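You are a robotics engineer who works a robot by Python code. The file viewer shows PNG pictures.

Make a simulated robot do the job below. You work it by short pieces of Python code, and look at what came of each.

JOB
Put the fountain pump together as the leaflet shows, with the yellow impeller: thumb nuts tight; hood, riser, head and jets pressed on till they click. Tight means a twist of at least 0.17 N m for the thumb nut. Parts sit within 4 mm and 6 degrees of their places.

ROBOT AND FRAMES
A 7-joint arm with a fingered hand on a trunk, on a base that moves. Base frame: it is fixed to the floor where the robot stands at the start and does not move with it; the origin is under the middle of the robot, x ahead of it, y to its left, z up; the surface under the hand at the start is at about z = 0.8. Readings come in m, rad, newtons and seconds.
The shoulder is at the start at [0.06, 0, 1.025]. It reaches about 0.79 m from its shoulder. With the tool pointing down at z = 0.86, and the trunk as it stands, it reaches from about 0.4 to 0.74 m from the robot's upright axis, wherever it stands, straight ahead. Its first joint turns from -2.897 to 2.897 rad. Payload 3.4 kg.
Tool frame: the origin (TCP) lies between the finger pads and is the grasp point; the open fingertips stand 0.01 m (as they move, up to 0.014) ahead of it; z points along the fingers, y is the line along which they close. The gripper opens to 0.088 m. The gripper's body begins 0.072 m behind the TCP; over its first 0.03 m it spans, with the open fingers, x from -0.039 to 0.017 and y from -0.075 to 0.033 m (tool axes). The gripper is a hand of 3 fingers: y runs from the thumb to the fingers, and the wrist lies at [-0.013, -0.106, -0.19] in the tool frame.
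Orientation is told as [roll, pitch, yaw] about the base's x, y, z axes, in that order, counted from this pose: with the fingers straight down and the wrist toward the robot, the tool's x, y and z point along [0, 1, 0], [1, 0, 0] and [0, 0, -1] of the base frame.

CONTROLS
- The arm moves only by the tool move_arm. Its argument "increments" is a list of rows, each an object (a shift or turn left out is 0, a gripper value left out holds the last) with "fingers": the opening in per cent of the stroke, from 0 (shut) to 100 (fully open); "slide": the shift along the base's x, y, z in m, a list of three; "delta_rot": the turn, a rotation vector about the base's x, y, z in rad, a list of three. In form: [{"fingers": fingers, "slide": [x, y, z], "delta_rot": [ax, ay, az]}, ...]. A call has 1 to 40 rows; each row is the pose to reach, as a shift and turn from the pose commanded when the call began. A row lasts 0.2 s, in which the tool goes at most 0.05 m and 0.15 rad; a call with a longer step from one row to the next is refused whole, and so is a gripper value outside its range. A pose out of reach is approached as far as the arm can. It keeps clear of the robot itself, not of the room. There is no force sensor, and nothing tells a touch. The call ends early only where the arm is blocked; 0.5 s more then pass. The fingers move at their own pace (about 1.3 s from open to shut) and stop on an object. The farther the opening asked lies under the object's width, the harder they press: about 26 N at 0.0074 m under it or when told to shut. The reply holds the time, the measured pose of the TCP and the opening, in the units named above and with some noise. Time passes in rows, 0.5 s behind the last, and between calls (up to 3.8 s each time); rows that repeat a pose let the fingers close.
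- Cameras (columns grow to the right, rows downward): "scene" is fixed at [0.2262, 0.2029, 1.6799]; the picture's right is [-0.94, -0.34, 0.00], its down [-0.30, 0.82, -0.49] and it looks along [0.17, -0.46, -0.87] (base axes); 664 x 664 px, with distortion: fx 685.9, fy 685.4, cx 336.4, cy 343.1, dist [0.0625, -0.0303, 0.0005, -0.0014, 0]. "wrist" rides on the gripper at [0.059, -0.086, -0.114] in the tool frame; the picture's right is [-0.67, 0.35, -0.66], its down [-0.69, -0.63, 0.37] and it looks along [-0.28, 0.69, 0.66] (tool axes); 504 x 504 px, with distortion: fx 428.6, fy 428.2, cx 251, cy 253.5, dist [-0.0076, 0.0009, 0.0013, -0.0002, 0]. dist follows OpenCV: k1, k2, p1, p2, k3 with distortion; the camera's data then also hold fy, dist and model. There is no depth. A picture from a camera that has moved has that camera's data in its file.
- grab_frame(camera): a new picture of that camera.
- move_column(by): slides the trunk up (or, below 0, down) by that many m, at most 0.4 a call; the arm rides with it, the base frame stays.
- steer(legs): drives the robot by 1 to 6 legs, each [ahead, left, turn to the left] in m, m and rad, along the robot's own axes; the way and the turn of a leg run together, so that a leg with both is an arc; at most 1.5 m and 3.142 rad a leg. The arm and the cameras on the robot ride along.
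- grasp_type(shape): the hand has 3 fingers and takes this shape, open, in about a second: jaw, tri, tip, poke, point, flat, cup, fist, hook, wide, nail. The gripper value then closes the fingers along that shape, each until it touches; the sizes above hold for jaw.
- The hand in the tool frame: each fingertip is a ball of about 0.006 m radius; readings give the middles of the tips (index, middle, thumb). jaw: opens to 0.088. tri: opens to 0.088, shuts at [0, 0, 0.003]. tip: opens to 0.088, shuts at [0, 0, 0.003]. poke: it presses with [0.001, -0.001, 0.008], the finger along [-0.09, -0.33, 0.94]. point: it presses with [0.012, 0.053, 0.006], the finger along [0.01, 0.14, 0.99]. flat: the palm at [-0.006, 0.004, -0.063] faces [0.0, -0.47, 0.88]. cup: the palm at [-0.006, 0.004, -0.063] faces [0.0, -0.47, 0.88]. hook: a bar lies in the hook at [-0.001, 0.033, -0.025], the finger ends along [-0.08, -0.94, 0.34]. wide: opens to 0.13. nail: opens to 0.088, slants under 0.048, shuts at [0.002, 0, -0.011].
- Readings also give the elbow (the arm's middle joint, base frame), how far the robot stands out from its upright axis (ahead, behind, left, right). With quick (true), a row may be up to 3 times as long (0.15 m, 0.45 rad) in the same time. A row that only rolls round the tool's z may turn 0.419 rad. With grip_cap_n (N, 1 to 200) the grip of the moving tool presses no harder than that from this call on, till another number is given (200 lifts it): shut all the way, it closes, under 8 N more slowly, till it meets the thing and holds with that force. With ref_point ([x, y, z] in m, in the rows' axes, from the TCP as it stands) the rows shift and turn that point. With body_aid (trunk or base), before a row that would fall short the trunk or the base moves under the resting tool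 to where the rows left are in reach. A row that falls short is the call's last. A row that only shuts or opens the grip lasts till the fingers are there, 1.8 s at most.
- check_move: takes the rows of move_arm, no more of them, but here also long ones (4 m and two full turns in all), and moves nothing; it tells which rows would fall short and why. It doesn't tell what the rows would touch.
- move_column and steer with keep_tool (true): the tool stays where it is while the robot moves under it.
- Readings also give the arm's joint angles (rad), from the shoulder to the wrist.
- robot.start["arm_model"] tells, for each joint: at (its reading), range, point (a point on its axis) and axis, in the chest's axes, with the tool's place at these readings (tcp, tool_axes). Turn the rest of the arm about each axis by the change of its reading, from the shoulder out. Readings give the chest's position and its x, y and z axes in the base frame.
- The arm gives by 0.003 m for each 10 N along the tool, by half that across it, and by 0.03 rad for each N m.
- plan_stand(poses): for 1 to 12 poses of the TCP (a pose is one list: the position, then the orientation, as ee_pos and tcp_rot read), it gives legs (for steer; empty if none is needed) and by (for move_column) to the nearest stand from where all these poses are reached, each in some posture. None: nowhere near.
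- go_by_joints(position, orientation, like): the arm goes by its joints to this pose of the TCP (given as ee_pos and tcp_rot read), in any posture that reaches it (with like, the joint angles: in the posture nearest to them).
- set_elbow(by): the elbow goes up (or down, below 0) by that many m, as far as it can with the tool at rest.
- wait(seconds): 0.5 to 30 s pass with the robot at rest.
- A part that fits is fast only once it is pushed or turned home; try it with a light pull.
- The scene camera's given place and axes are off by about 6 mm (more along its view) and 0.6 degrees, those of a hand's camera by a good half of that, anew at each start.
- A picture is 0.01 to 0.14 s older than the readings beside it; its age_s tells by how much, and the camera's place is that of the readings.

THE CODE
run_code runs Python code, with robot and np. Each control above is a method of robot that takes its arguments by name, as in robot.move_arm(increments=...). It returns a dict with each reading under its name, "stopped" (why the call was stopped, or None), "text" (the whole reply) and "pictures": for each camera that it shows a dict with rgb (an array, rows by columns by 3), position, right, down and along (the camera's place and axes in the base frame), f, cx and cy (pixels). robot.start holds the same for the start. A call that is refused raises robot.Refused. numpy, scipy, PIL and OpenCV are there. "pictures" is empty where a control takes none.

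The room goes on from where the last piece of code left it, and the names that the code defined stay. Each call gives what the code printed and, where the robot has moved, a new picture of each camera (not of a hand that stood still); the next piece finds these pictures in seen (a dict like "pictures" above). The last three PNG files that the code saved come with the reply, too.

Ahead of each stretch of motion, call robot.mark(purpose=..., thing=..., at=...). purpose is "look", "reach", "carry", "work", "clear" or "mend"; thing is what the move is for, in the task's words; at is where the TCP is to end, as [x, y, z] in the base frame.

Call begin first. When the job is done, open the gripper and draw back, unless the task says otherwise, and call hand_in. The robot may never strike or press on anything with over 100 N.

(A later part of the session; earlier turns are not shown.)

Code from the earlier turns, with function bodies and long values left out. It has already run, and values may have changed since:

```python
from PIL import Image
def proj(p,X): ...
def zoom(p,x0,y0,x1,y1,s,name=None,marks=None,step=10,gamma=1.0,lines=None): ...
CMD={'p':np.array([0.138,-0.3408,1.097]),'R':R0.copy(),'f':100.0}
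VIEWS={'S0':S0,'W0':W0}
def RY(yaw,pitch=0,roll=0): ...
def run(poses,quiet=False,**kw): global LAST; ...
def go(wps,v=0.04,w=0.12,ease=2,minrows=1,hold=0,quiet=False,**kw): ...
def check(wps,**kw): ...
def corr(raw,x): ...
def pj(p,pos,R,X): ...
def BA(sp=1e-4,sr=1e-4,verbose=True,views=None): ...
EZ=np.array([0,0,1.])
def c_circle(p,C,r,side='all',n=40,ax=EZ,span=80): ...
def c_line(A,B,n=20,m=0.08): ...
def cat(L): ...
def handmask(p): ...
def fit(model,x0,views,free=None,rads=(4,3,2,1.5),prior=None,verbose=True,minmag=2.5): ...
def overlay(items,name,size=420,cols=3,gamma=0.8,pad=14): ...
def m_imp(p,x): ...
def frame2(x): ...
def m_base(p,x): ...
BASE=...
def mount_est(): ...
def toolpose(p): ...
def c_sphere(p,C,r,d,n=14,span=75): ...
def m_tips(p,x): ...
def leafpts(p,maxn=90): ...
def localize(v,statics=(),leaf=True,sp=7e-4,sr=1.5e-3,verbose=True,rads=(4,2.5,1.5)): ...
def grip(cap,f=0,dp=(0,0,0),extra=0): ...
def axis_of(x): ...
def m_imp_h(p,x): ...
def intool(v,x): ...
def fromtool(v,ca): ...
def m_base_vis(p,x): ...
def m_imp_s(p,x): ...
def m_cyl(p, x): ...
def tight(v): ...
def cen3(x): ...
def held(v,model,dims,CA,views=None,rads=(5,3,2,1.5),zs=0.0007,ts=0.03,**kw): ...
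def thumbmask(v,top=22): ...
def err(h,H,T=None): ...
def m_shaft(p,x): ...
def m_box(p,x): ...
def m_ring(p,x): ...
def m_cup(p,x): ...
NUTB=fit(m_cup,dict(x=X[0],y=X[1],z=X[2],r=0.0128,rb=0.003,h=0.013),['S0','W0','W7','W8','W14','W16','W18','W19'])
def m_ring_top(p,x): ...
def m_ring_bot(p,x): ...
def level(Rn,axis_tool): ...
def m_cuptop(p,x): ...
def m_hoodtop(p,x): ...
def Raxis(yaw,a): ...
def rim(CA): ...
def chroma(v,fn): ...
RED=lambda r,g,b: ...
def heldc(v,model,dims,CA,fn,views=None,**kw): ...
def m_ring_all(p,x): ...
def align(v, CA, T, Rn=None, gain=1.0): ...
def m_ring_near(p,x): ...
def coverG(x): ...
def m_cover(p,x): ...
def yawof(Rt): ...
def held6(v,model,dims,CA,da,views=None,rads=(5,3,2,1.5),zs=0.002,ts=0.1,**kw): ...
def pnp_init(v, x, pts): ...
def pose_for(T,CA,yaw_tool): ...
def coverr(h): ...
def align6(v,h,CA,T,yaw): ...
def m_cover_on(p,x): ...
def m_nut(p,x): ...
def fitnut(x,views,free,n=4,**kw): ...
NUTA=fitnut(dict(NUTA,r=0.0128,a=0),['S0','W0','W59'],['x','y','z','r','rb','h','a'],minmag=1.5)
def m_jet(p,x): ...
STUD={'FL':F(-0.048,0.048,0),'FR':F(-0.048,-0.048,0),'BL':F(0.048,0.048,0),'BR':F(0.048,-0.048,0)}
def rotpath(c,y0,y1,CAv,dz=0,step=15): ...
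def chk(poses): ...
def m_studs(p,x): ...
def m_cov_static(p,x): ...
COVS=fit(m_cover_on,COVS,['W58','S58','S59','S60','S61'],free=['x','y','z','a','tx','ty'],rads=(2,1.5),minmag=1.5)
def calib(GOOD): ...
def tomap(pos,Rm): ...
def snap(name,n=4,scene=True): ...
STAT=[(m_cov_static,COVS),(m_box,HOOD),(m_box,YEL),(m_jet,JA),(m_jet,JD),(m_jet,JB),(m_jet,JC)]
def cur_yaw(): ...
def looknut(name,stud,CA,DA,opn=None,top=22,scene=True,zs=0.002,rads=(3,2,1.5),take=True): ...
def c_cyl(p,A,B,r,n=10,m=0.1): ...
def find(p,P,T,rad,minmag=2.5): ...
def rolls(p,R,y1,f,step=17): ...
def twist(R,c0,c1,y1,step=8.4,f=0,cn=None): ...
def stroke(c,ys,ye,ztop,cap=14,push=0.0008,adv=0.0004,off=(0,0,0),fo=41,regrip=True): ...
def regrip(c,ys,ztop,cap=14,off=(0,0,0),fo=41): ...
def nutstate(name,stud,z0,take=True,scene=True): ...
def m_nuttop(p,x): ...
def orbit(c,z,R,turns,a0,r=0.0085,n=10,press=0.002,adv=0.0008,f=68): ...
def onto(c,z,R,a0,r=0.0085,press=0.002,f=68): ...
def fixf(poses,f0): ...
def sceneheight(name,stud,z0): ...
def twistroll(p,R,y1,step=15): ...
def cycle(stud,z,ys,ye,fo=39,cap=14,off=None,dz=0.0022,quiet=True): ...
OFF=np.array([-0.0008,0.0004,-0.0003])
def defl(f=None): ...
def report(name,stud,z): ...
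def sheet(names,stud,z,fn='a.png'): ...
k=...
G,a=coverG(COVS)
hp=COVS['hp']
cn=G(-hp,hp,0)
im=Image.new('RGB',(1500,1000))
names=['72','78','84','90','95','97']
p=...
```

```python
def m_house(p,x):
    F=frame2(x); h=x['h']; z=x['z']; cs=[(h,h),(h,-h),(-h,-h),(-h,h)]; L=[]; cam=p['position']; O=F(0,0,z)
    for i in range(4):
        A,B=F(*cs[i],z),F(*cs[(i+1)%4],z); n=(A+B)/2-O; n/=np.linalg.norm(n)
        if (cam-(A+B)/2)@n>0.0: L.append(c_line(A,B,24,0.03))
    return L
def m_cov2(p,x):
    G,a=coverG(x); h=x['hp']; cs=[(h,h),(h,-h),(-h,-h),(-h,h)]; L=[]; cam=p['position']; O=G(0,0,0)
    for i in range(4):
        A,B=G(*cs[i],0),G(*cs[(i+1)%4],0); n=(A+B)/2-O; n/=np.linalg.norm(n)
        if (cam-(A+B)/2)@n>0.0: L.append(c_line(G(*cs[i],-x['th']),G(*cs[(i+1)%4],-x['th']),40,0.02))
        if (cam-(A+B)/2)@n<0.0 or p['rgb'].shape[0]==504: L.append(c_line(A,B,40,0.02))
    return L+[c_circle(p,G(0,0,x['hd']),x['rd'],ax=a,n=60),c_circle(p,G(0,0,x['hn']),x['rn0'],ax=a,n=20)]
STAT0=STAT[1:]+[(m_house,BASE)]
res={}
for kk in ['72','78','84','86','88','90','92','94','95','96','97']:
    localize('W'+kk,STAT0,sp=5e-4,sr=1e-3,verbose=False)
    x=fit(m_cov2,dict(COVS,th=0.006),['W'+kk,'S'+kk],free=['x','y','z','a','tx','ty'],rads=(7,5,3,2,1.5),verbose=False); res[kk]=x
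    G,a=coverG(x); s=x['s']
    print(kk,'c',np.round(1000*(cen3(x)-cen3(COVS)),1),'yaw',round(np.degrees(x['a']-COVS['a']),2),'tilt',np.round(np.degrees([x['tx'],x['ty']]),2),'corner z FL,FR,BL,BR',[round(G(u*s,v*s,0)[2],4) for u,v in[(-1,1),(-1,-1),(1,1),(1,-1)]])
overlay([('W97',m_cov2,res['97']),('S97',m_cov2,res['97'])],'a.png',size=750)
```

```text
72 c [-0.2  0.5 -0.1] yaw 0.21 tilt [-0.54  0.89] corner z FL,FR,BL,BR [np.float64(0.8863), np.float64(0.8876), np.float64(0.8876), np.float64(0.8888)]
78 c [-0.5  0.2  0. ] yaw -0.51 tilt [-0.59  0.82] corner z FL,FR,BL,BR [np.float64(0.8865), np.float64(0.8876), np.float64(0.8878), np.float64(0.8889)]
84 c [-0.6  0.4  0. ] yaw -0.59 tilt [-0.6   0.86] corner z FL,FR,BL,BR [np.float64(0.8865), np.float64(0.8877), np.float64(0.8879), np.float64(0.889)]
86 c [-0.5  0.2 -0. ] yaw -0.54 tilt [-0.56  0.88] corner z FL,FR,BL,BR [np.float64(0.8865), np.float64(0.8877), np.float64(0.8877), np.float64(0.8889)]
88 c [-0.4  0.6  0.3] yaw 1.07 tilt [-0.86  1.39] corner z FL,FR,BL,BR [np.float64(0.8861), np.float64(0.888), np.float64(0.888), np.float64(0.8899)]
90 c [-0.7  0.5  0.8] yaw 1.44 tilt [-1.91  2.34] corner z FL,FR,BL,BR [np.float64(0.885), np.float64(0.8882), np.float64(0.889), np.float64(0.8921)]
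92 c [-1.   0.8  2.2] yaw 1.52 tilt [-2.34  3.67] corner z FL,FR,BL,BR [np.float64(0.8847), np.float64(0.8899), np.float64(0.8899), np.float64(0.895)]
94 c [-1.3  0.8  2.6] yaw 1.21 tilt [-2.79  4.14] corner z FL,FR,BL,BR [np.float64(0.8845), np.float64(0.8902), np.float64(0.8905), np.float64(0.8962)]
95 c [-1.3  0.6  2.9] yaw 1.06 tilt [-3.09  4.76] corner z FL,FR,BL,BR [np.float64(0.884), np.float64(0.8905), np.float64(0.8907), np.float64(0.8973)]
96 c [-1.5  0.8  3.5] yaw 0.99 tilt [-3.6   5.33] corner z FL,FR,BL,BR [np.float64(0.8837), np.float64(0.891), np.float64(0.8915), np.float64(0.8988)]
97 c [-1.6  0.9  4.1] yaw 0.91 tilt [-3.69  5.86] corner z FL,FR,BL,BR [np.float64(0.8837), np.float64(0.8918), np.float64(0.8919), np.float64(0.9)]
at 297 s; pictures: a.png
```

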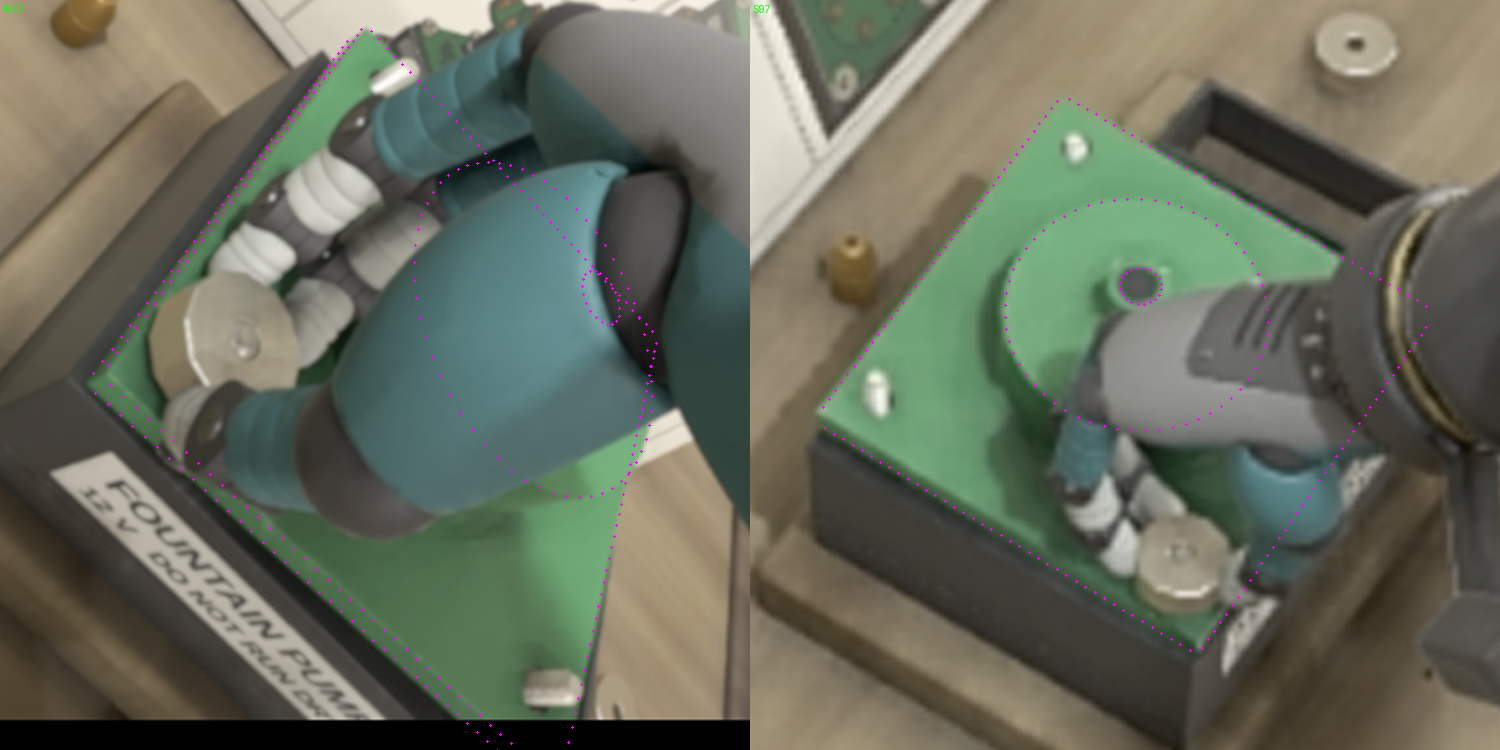

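```python
def covfit(kk,x0,loc=True):
    if loc: localize('W'+kk,STAT0,sp=5e-4,sr=1e-3,verbose=False)
    x=fit(m_cov2,dict(x0),['W'+kk,'S'+kk],free=['x','y','z','a','tx','ty'],rads=(7,5,3,2,1.5),verbose=False)
    G,a=coverG(x); s=x['s']
    print(kk,'cover c',np.round(1000*(cen3(x)-cen3(COVS)),1),'yaw',round(np.degrees(x['a']-COVS['a']),2),'tilt',np.round(np.degrees([x['tx'],x['ty']]),2),'z FL,FR,BL,BR',[float(round(G(u*s,v*s,0)[2],4)) for u,v in[(-1,1),(-1,-1),(1,1),(1,-1)]])
    return x
def uncycle(stud,z,ys,ye,fo=39,cap=14,dz=0.0022,close=True):
    # gripped at present yaw -> turn left to ye, open, wind back to ys, close
    pm=STUD[stud]+EZ*(z-dz)-OFF; p=CMD['p']
    poses=twistroll(p,CMD['R'],ye); R=poses[-1][1]
    poses+=[(p,R,fo),(pm,RY(ye-7),fo)]+rolls(pm,RY(ye-7),ys,fo,step=19); R=poses[-1][1]
    poses+=[(pm,R,fo)]
    if close: poses+=[(pm,R,0),(pm,R,0)]
    return run(poses,grip_cap_n=cap,quiet=True)
robot.mark(purpose='mend',thing='thumb nut (front left), backed off so the cover lies level',at=[0.334,-0.271,0.898])
xc=res['97']
for i in range(3):
    uncycle('FL',0.9002+0.00025*i,-7,84); snap(str(k)); thumbmask('W%d'%k,22); xc=covfit(str(k),xc); k+=1
overlay([('W%d'%(k-1),m_cov2,xc),('S%d'%(k-1),m_cov2,xc)],'a.png',size=750)
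```

```text
98 cover c [-1.6  0.5  3.3] yaw 0.17 tilt [-3.72  5.12] z FL,FR,BL,BR [0.8836, 0.8904, 0.8917, 0.8985]
99 cover c [-1.5  0.5  2.8] yaw -0.02 tilt [-3.33  4.67] z FL,FR,BL,BR [0.8838, 0.89, 0.8911, 0.8973]
100 cover c [-1.2  0.5  2.3] yaw -0.22 tilt [-2.99  4.18] z FL,FR,BL,BR [0.884, 0.8896, 0.8905, 0.8961]
at 315 s; pictures: scene, wrist, a.png
```

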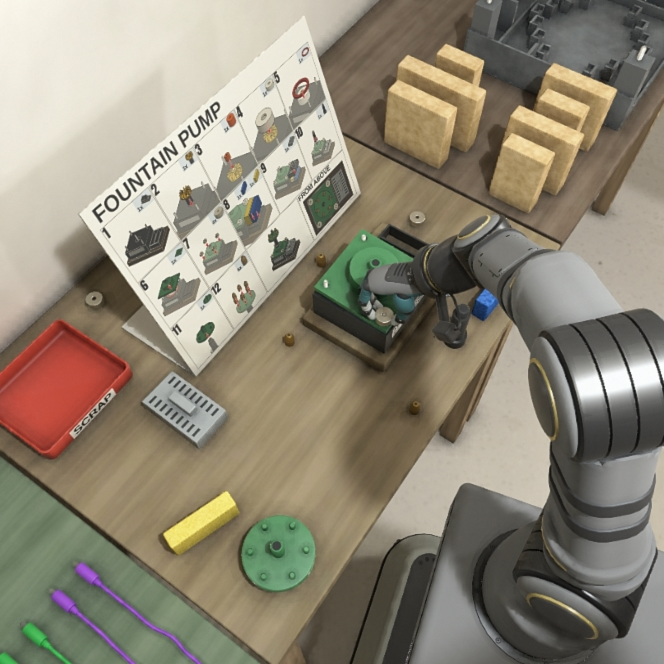

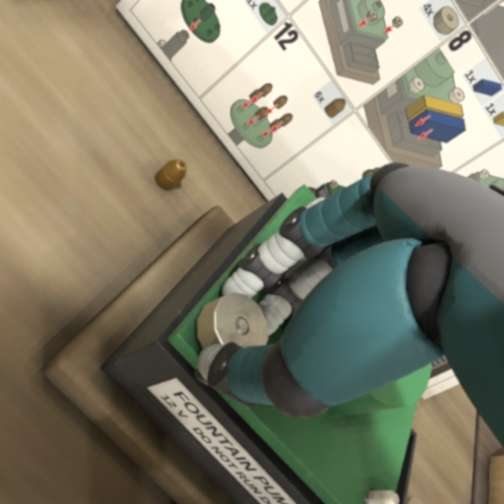

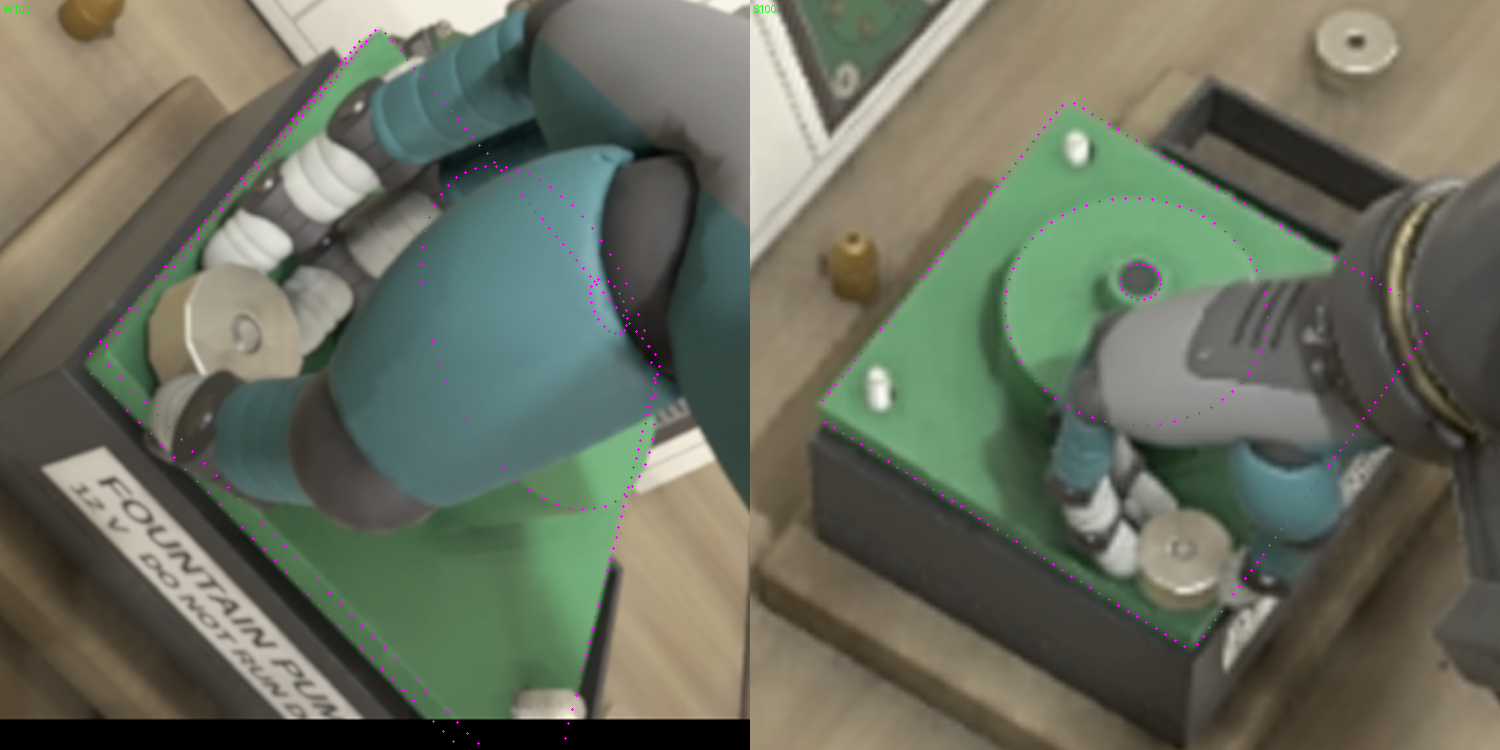

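```python
for kk in ['60','62','64','66','68','70']:
    try:
        print(np.round(VIEWS['W'+kk]['cmd']['p'],3),round(np.degrees(yawof(VIEWS['W'+kk]['cmd']['R']))),end=' '); covfit(kk,dict(COVS,th=0.006))
    except Exception as e: print(kk,e)
for i in range(5):
    uncycle('FL',0.9008+0.00025*i,-8,85); snap(str(k)); thumbmask('W%d'%k,22); xc=covfit(str(k),xc); k+=1
overlay([('W%d'%(k-1),m_cov2,xc),('S%d'%(k-1),m_cov2,xc)],'a.png',size=750)
```

```text
[ 0.258 -0.255  0.813] 25 60 cover c [ 0.4 -0.9 -1.5] yaw -0.12 tilt [0.01 0.47] z FL,FR,BL,BR [0.8858, 0.8866, 0.886, 0.8867]
[ 0.334 -0.272  0.919] 82 62 cover c [-0.1  0.3 -0.3] yaw 0.21 tilt [0.05 0.37] z FL,FR,BL,BR [0.8871, 0.8877, 0.8872, 0.8878]
[ 0.336 -0.271  0.909] 82 64 cover c [-0.   0.3 -0.3] yaw 0.28 tilt [0.12 0.35] z FL,FR,BL,BR [0.8872, 0.8878, 0.8871, 0.8878]
[ 0.337 -0.272  0.905] -12 66 cover c [-0.4  0.7  0.2] yaw 0.22 tilt [-0.55  0.84] z FL,FR,BL,BR [0.8867, 0.8879, 0.8879, 0.8891]
[ 0.337 -0.272  0.902] -8 68 cover c [-0.3  0.5  0. ] yaw 0.23 tilt [-0.57  0.82] z FL,FR,BL,BR [0.8866, 0.8877, 0.8878, 0.8889]
[ 0.336 -0.271  0.902] 39 70 cover c [ 0.3  0.1 -0.8] yaw -0.55 tilt [-0.17  0.26] z FL,FR,BL,BR [0.8866, 0.8869, 0.8869, 0.8873]
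101 cover c [-1.2  0.7  2. ] yaw -0.38 tilt [-2.5   3.61] z FL,FR,BL,BR [0.8846, 0.8894, 0.8901, 0.8949]
102 cover c [-1.1  0.8  1.6] yaw -0.6 tilt [-2.04  3.15] z FL,FR,BL,BR [0.8849, 0.8892, 0.8895, 0.8938]
103 cover c [-1.   0.7  1.2] yaw -0.77 tilt [-1.75  2.55] z FL,FR,BL,BR [0.8853, 0.8886, 0.8892, 0.8926]
104 cover c [-0.7  0.6  0.7] yaw -0.93 tilt [-1.39  2.11] z FL,FR,BL,BR [0.8854, 0.8883, 0.8886, 0.8914]
105 cover c [-0.8  0.6  0.3] yaw -1.0 tilt [-1.05  1.49] z FL,FR,BL,BR [0.8859, 0.8879, 0.8883, 0.8902]
at 345 s; pictures: scene, wrist, a.png
```

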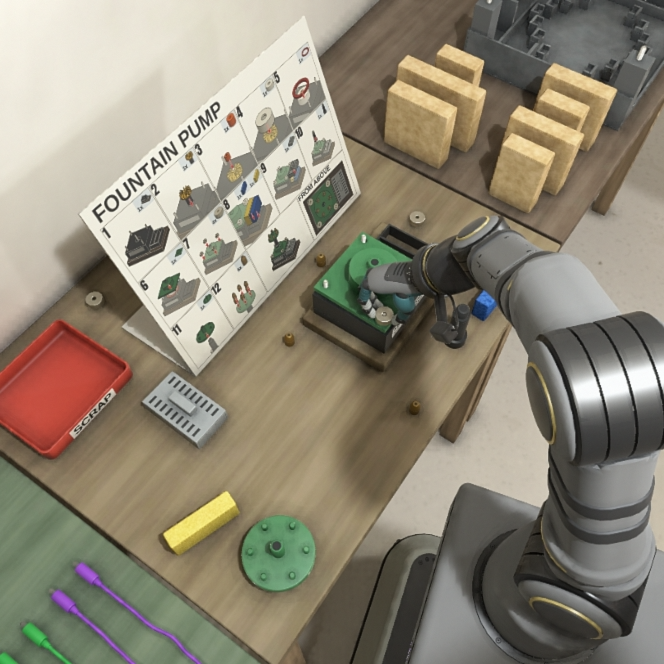

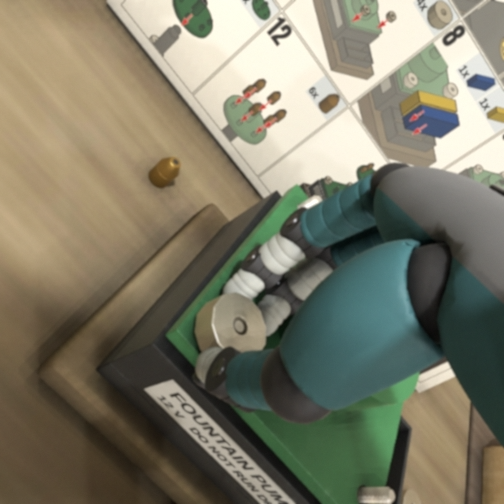

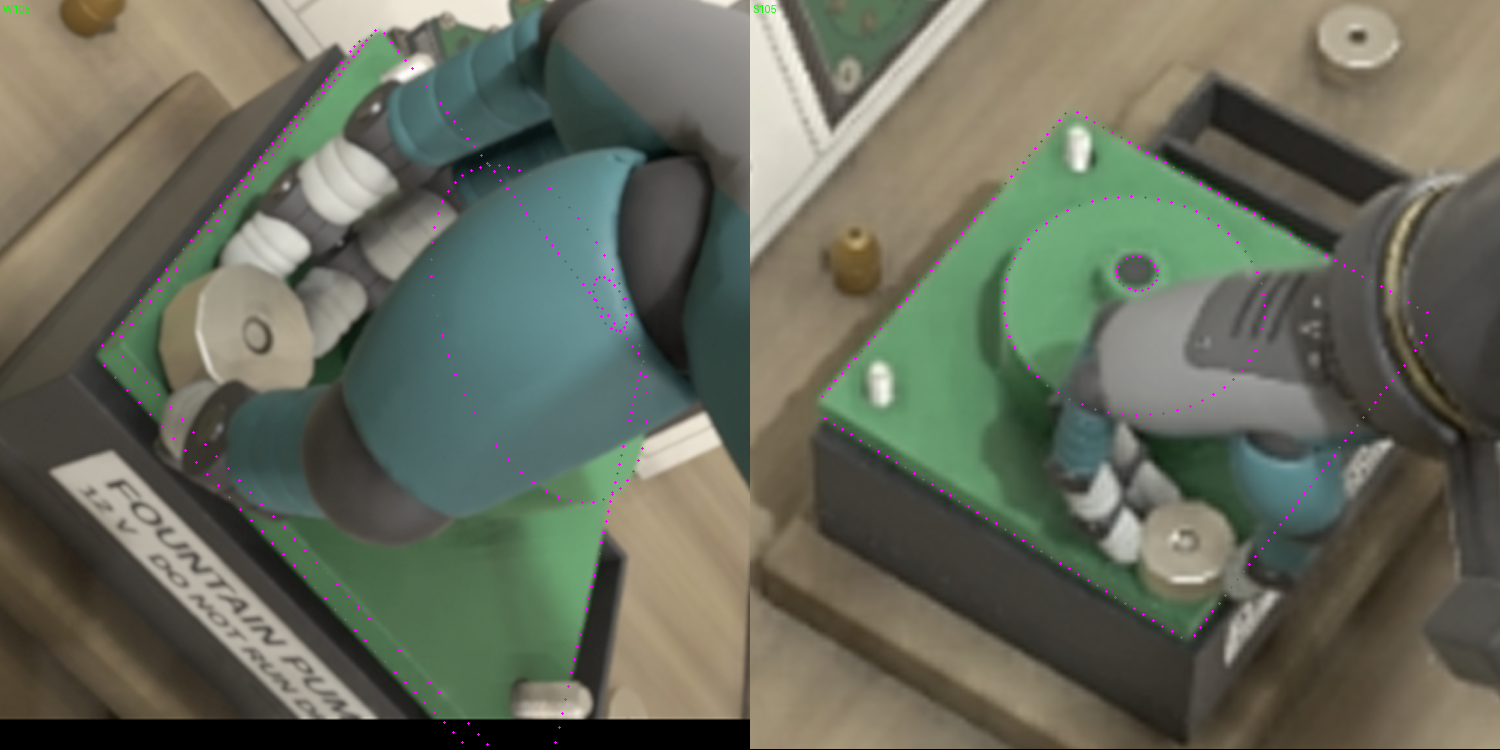

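```python
p=VIEWS['S0']
zoom(p,0,150,664,664,2.2,name='a.png',step=50,gamma=0.8)
p=VIEWS['S105']
zoom(p,0,200,220,420,5,name='b.png',step=20,gamma=0.6)
Image.fromarray(VIEWS['W0']['rgb']).resize((1008,1008),Image.BICUBIC).save('c.png')
```

```text
at 345 s; pictures: a.png, b.png, c.png
```

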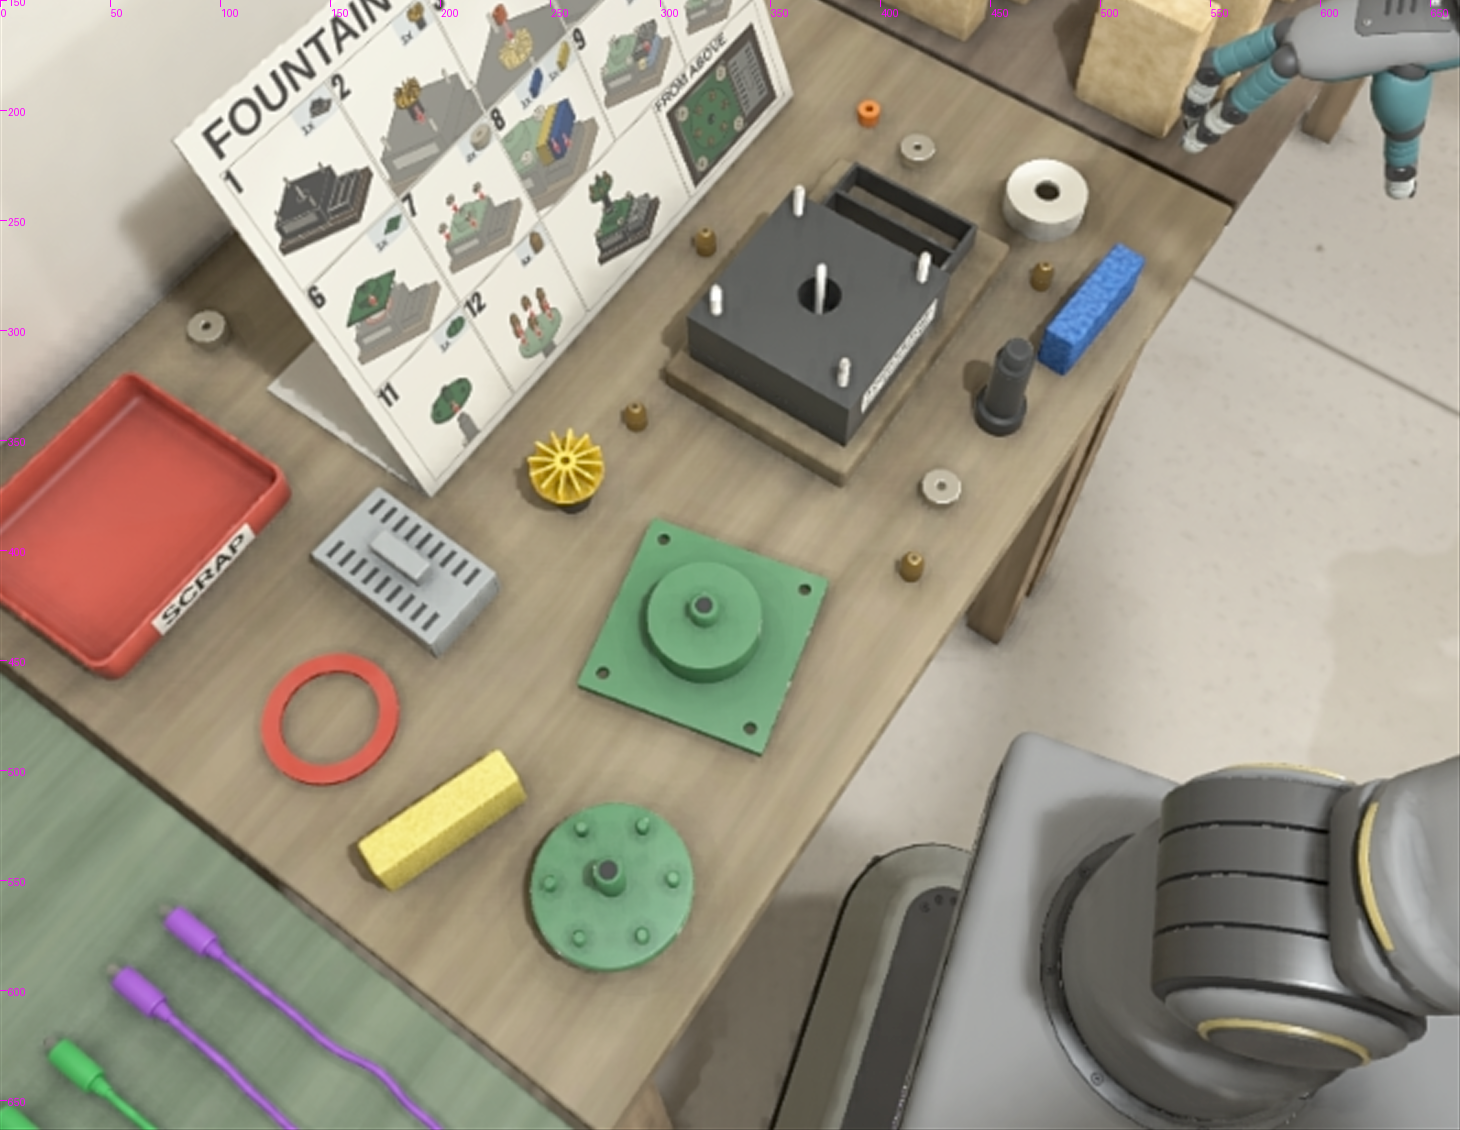

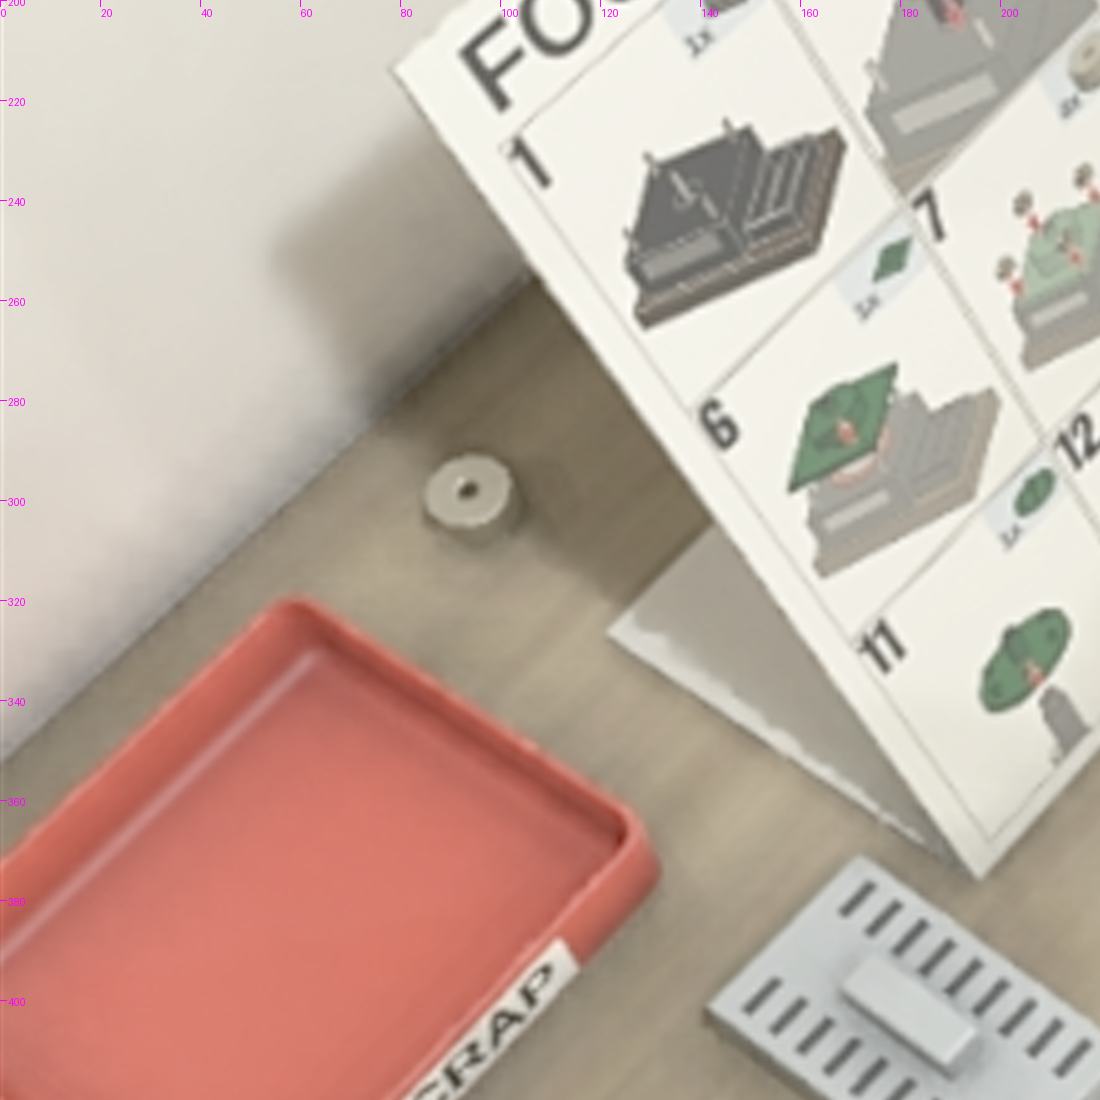

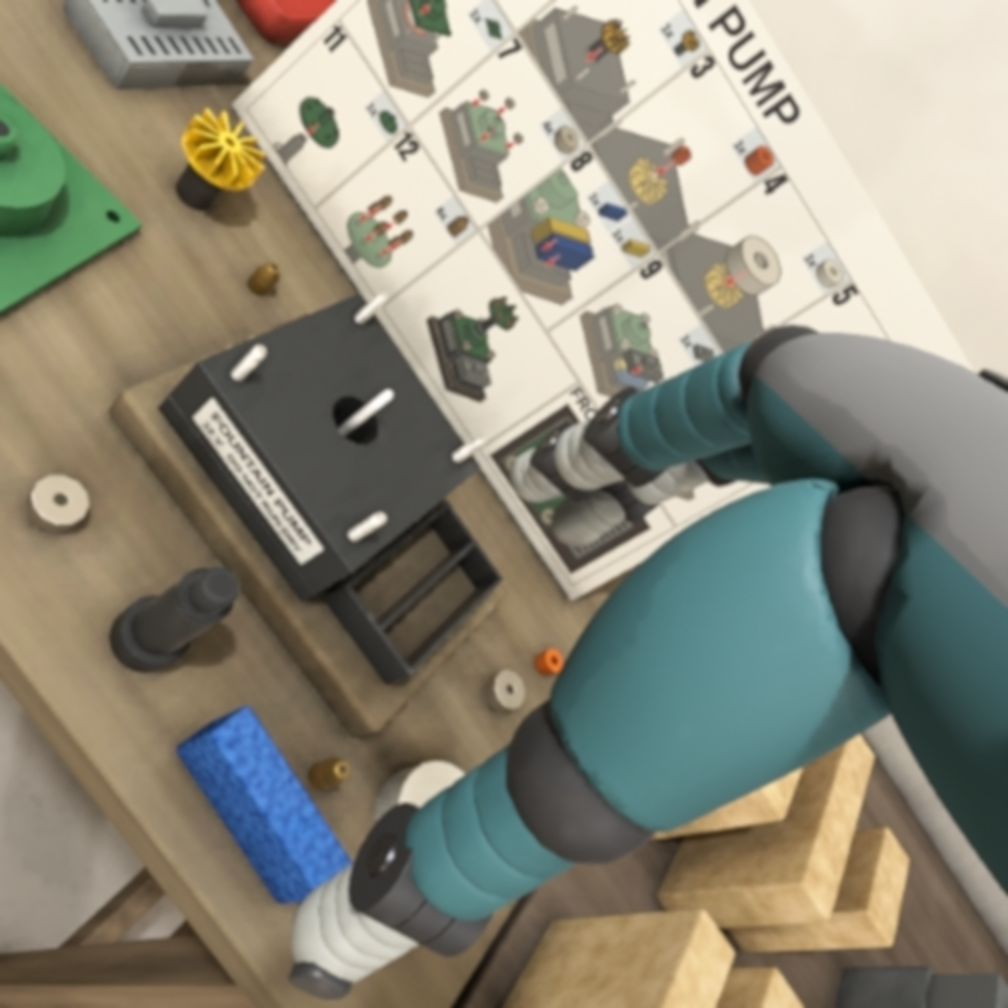

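```python
p=CMD['p']; poses=twistroll(p,CMD['R'],84); R=poses[-1][1]; poses+=[(p,R,42)]
run(poses,quiet=True)
CG=np.array([-0.0007,-0.001,-0.002])
Rb=RY(-14); pb=cen3(NUTB)-Rb@CG
wps=[(p+EZ*0.045,RY(75),42),(np.array([0.335,-0.38,0.965]),RY(30),42),(pb+np.array([-0.003,0.015,0.10]),RY(-10),42),(pb+EZ*0.028,Rb,42)]
r=check(wps)
```

```text
every row is in reach
fingertips at the last pose, as now bent (base frame): [[0.381, -0.52, 0.835], [0.379, -0.534, 0.835], [0.333, -0.513, 0.837]]
at 348 s; pictures: scene, wrist
```

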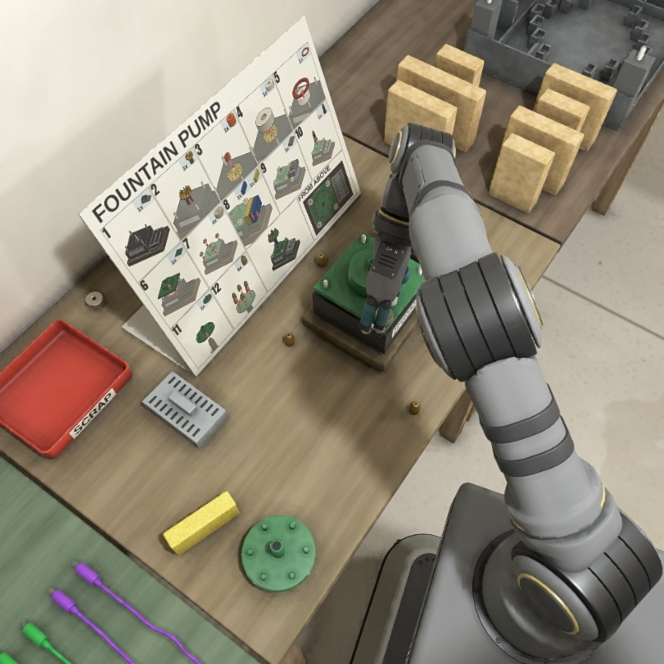

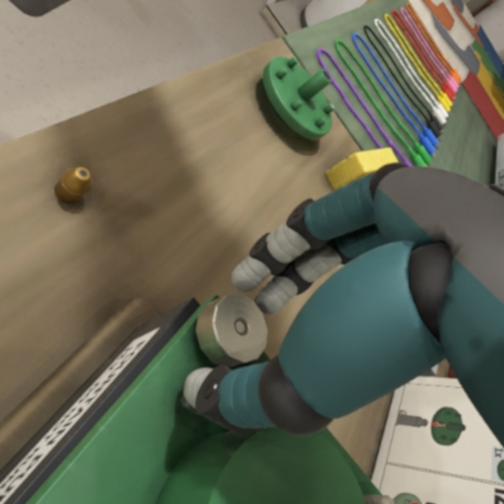

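```python
robot.mark(purpose='reach',thing='second thumb nut',at=[float(a) for a in pb])
go(wps,v=0.035,w=0.13)
snap(str(k)); kk=str(k); k+=1
localize('W'+kk,STAT0,sp=5e-4,sr=1e-3)
xc=covfit(kk,dict(COVS,th=0.006),loc=False)
hb=fitnut(dict(NUTA,x=NUTB['x'],y=NUTB['y'],z=NUTB['z'],a=0),['W'+kk,'S0'],['x','y','z','a'],n=4,minmag=1.5,rads=(5,3,2,1.5))
overlay([('W'+kk,m_nut,hb),('S0',m_nut,hb),('S'+kk,m_cov2,xc)],'a.png',size=500)
```

```text
t 351.4 ee [0.3594, -0.521, 0.8369] rot [ -0.1  -0.1 -14. ] w 0.0357 cmd [ 0.3573 -0.5204  0.8397] stopped None q [0.873, 1.182, -0.747, 0.923, 1.41, 1.115, -1.504]
W106 leaf 4 edges 8 med 0.56 corr [ 0.2 -0.8 -0.5 -0.6  0.4 -1.1] sd [0.22 0.26 0.4 ] tool [ 0.3598 -0.521   0.8377] tool-cmd mm [ 2.5 -0.6 -1.9] deg [-0.16 -0.1  -0.01]
106 cover c [-1.   2.7  3.4] yaw -1.3 tilt [0.04 0.5 ] z FL,FR,BL,BR [0.8907, 0.8915, 0.8908, 0.8916]
{'x': 0.356, 'y': -0.5204, 'z': 0.814, 'a': 0.1326} a deg 7.6 score 0.238
at 351 s; pictures: scene, wrist, a.png
```

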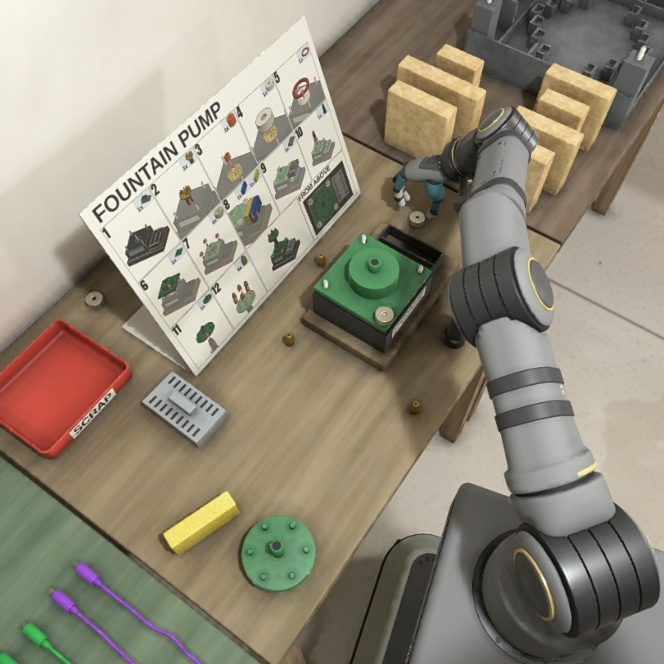

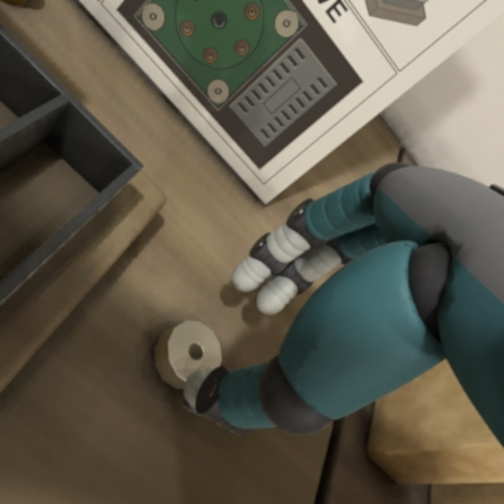

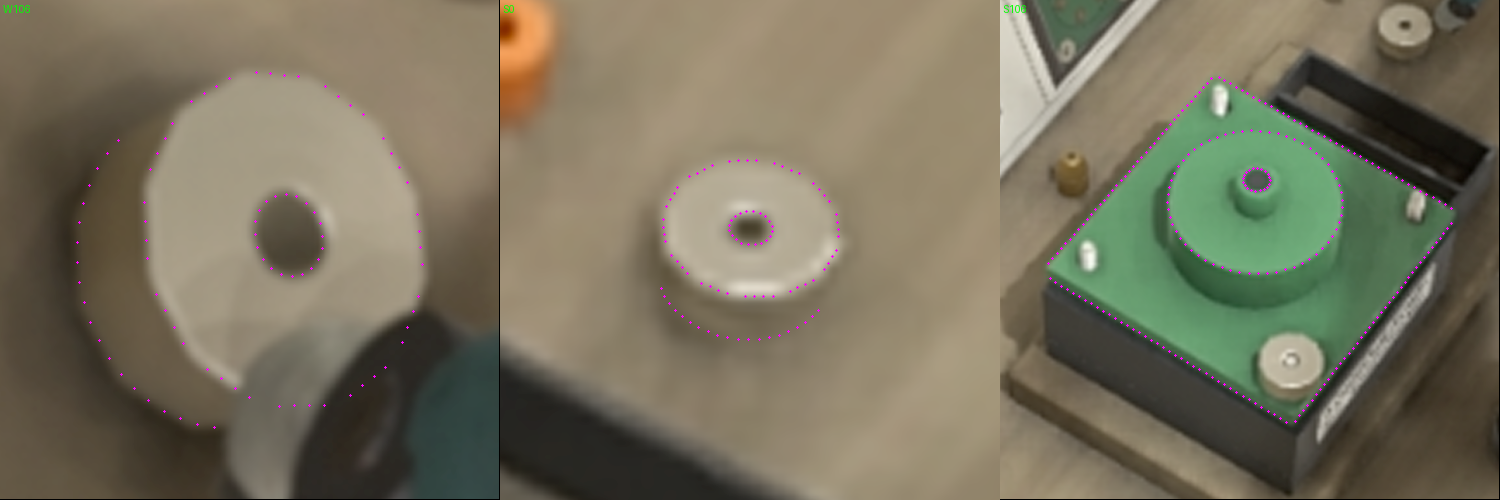

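```python
NUTB=hb
xs=fit(m_cov2,dict(COVS,th=0.006),['S106'],free=['x','y','a','tx','ty'],rads=(4,3,2,1.5))
xs0=fit(m_cov2,dict(COVS,th=0.006),['S60'],free=['x','y','a','tx','ty'],rads=(4,3,2,1.5))
t,Rt=toolpose(VIEWS['W106']); e=t-CMD['p']
pb=cen3(hb)-Rb@CG
go([(pb-0.8*e+EZ*0.0003,Rb,42)],v=0.012,hold=0)
snap(str(k)); kk=str(k); k+=1; thumbmask('W'+kk,22)
localize('W'+kk,STAT0+[(m_nut,hb)],sp=5e-4,sr=1e-3); print('nut in tool',intool('W'+kk,hb))
```

```text
{'x': (0.3704, 0.0001), 'y': (-0.3302, 0.0001), 'a': (-0.2668, 0.0017), 'tx': (-0.0032, 0.0021), 'ty': (0.0135, 0.0018)} n 213 med 0.14
{'x': (0.3709, 0.0001), 'y': (-0.3302, 0.0001), 'a': (-0.2443, 0.0018), 'tx': (0.0019, 0.0019), 'ty': (0.0068, 0.0016)} n 201 med 0.1
t 352.6 ee [0.3552, -0.5183, 0.8137] rot [ -0.1  -0.1 -14. ] w 0.0357 cmd [ 0.3551 -0.5195  0.8139] stopped None q [0.878, 1.204, -0.719, 0.955, 1.429, 1.079, -1.557]
W107 leaf 1 edges 76 med 0.36 corr [-0.7 -0.1  0.1 -0.2  0.4 -0.3] sd [0.15 0.16 0.32] tool [ 0.3567 -0.5196  0.8136] tool-cmd mm [ 1.7 -0.1 -0.3] deg [-0.19 -0.04  0.06]
nut in tool (array([-0.001 , -0.0006, -0.0005]), array([-0.0029,  0.0015, -1.    ]))
at 353 s; pictures: scene, wrist
```

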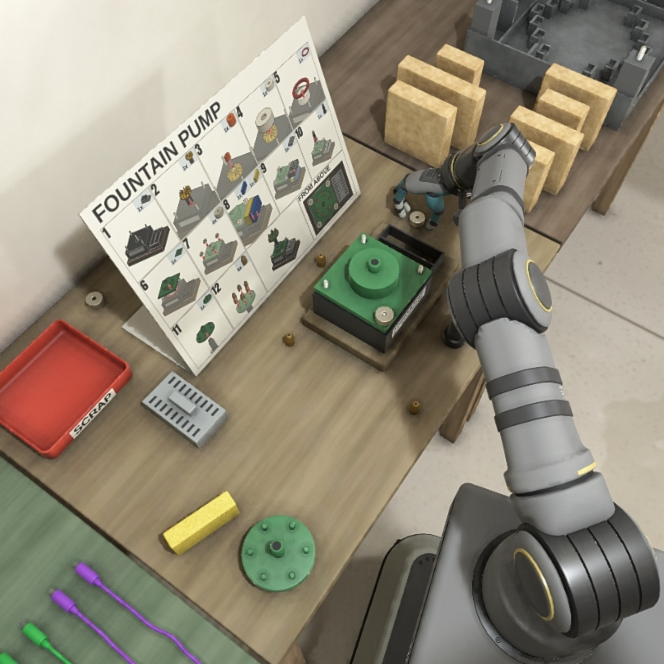

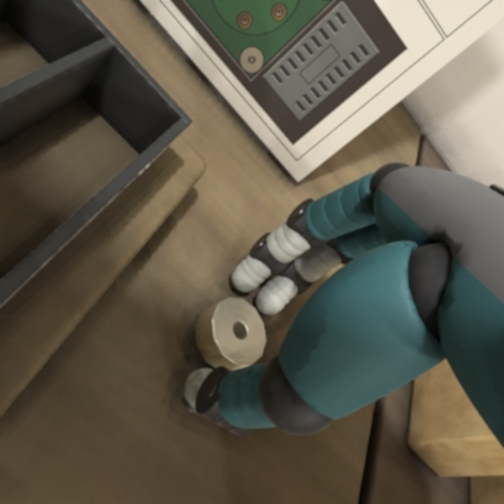

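```python
grip(10,dp=(0,0,-0.0015),extra=1)
snap(str(k)); kk=str(k); k+=1; thumbmask('W'+kk,22); localize('W'+kk,STAT0,sp=5e-4,sr=1e-3)
h=fitnut(dict(hb),['W'+kk,'S'+kk],['x','y','a'],n=4,minmag=1.5,rads=(4,3,2,1.5)); CA=intool('W'+kk,h); t,Rt=toolpose(VIEWS['W'+kk]); DA=h['a']-yawof(Rt); print(CA)
R1=RY(15); p1=STUD['BR']+EZ*0.9190-R1@CA[0]
wps=[(CMD['p']+EZ*0.03,Rb,0),(np.array([0.372,-0.485,0.925]),RY(-5),0),(p1+np.array([-0.002,-0.008,0.014]),RY(13),0),(p1,R1,0)]
r=check(wps)
```

```text
t 354.3 ee [0.356, -0.5187, 0.8122] rot [ -0.1  -0.1 -14. ] w 0.0185 cmd [ 0.3551 -0.5195  0.8124] stopped None q [0.876, 1.204, -0.716, 0.962, 1.431, 1.077, -1.564]
tips [[0.0049, 0.0147, 0.0028], [-0.01, 0.0138, 0.0028], [0.0015, -0.0154, 0.0022]]
W108 leaf 1 edges 0 med 0.08 corr [-0.  -0.4 -0.2 -0.3  0.   0. ] sd [0.22 0.29 0.47] tool [ 0.356  -0.5192  0.8119] tool-cmd mm [ 1.   0.3 -0.4] deg [-0.19 -0.05  0.09]
{'x': 0.3552, 'y': -0.5209, 'a': 0.6104} a deg 5.0 score 0.345
(array([-0.0019, -0.0004, -0.0021]), array([-0.0031,  0.0017, -1.    ]))
every row is in reach
fingertips at the last pose, as now bent (base frame): [[0.417, -0.377, 0.914], [0.421, -0.391, 0.914], [0.389, -0.388, 0.915]]
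at 354 s; pictures: scene, wrist
```

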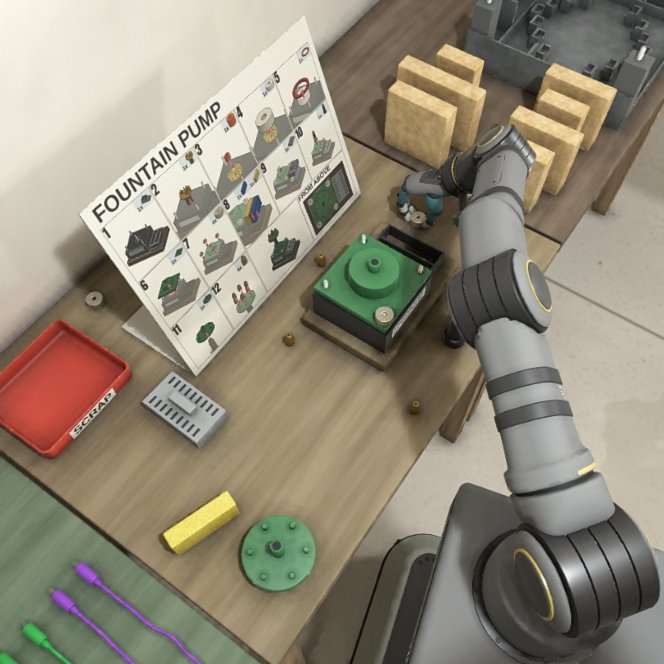

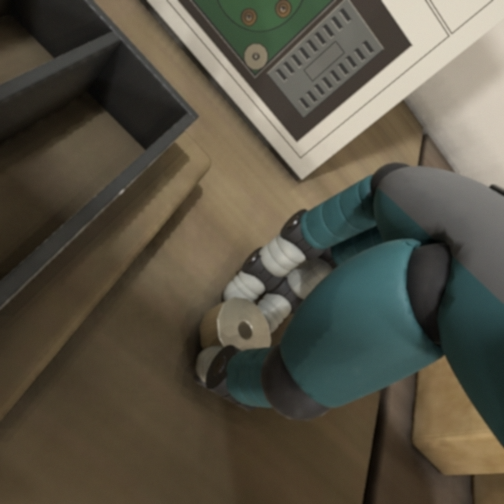

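```python
robot.mark(purpose='carry',thing='second thumb nut',at=[float(a) for a in p1-EZ*0.013])
go(wps,v=0.03,w=0.12)
COV2=dict(COVS,x=0.3704,y=-0.3303,a=COVS['a']-0.0225,th=0.006)
STAT=[(m_cov_static,COV2)]+STAT0
kk=str(k); k+=1
h,CA,DA,e=looknut(kk,'BR',CA,DA,opn=['BL'])
overlay([('W'+kk,m_nut,h),('S'+kk,m_nut,h)],'a.png',size=600,pad=30)
```

```text
t 356.9 ee [0.4038, -0.3868, 0.916] rot [-0.2  0.1 15.1] w 0.0176 cmd [ 0.4053 -0.3865  0.9169] stopped None q [0.578, 0.831, -0.756, 1.295, 1.232, 1.323, -1.815]
W109 leaf 79 edges 196 med 0.35 corr [-0.3 -0.9  0.3 -0.2 -2.2 -3.6] sd [0.06 0.06 0.06] tool [ 0.4046 -0.3874  0.916 ] tool-cmd mm [-0.7 -0.9 -0.9] deg [-0.16  0.01 -0.17]
{'x': (0.4046, 0.0001), 'y': (-0.3896, 0.0001), 'z': (0.918, 0.0001), 'tx': (0.0229, 0.0051), 'ty': (-0.0113, 0.0074), 'a': (1.1629, 0.0246)} n 146 med 0.18
in tool (array([-0.0022, -0.0006, -0.0021]), array([-0.0195,  0.0184, -0.9996])) da deg 51.8
top err mm [-0.79 -1.27] z 0.918 | bottom err mm [-1.11 -1.11] z 0.904 tilt deg [ 1.3 -0.6]
nut angle 66.6 tips [[0.0057, 0.0129, 0.0037], [-0.0095, 0.0122, 0.0032], [-0.0013, -0.0164, 0.0018]]
at 357 s; pictures: scene, wrist, a.png
```

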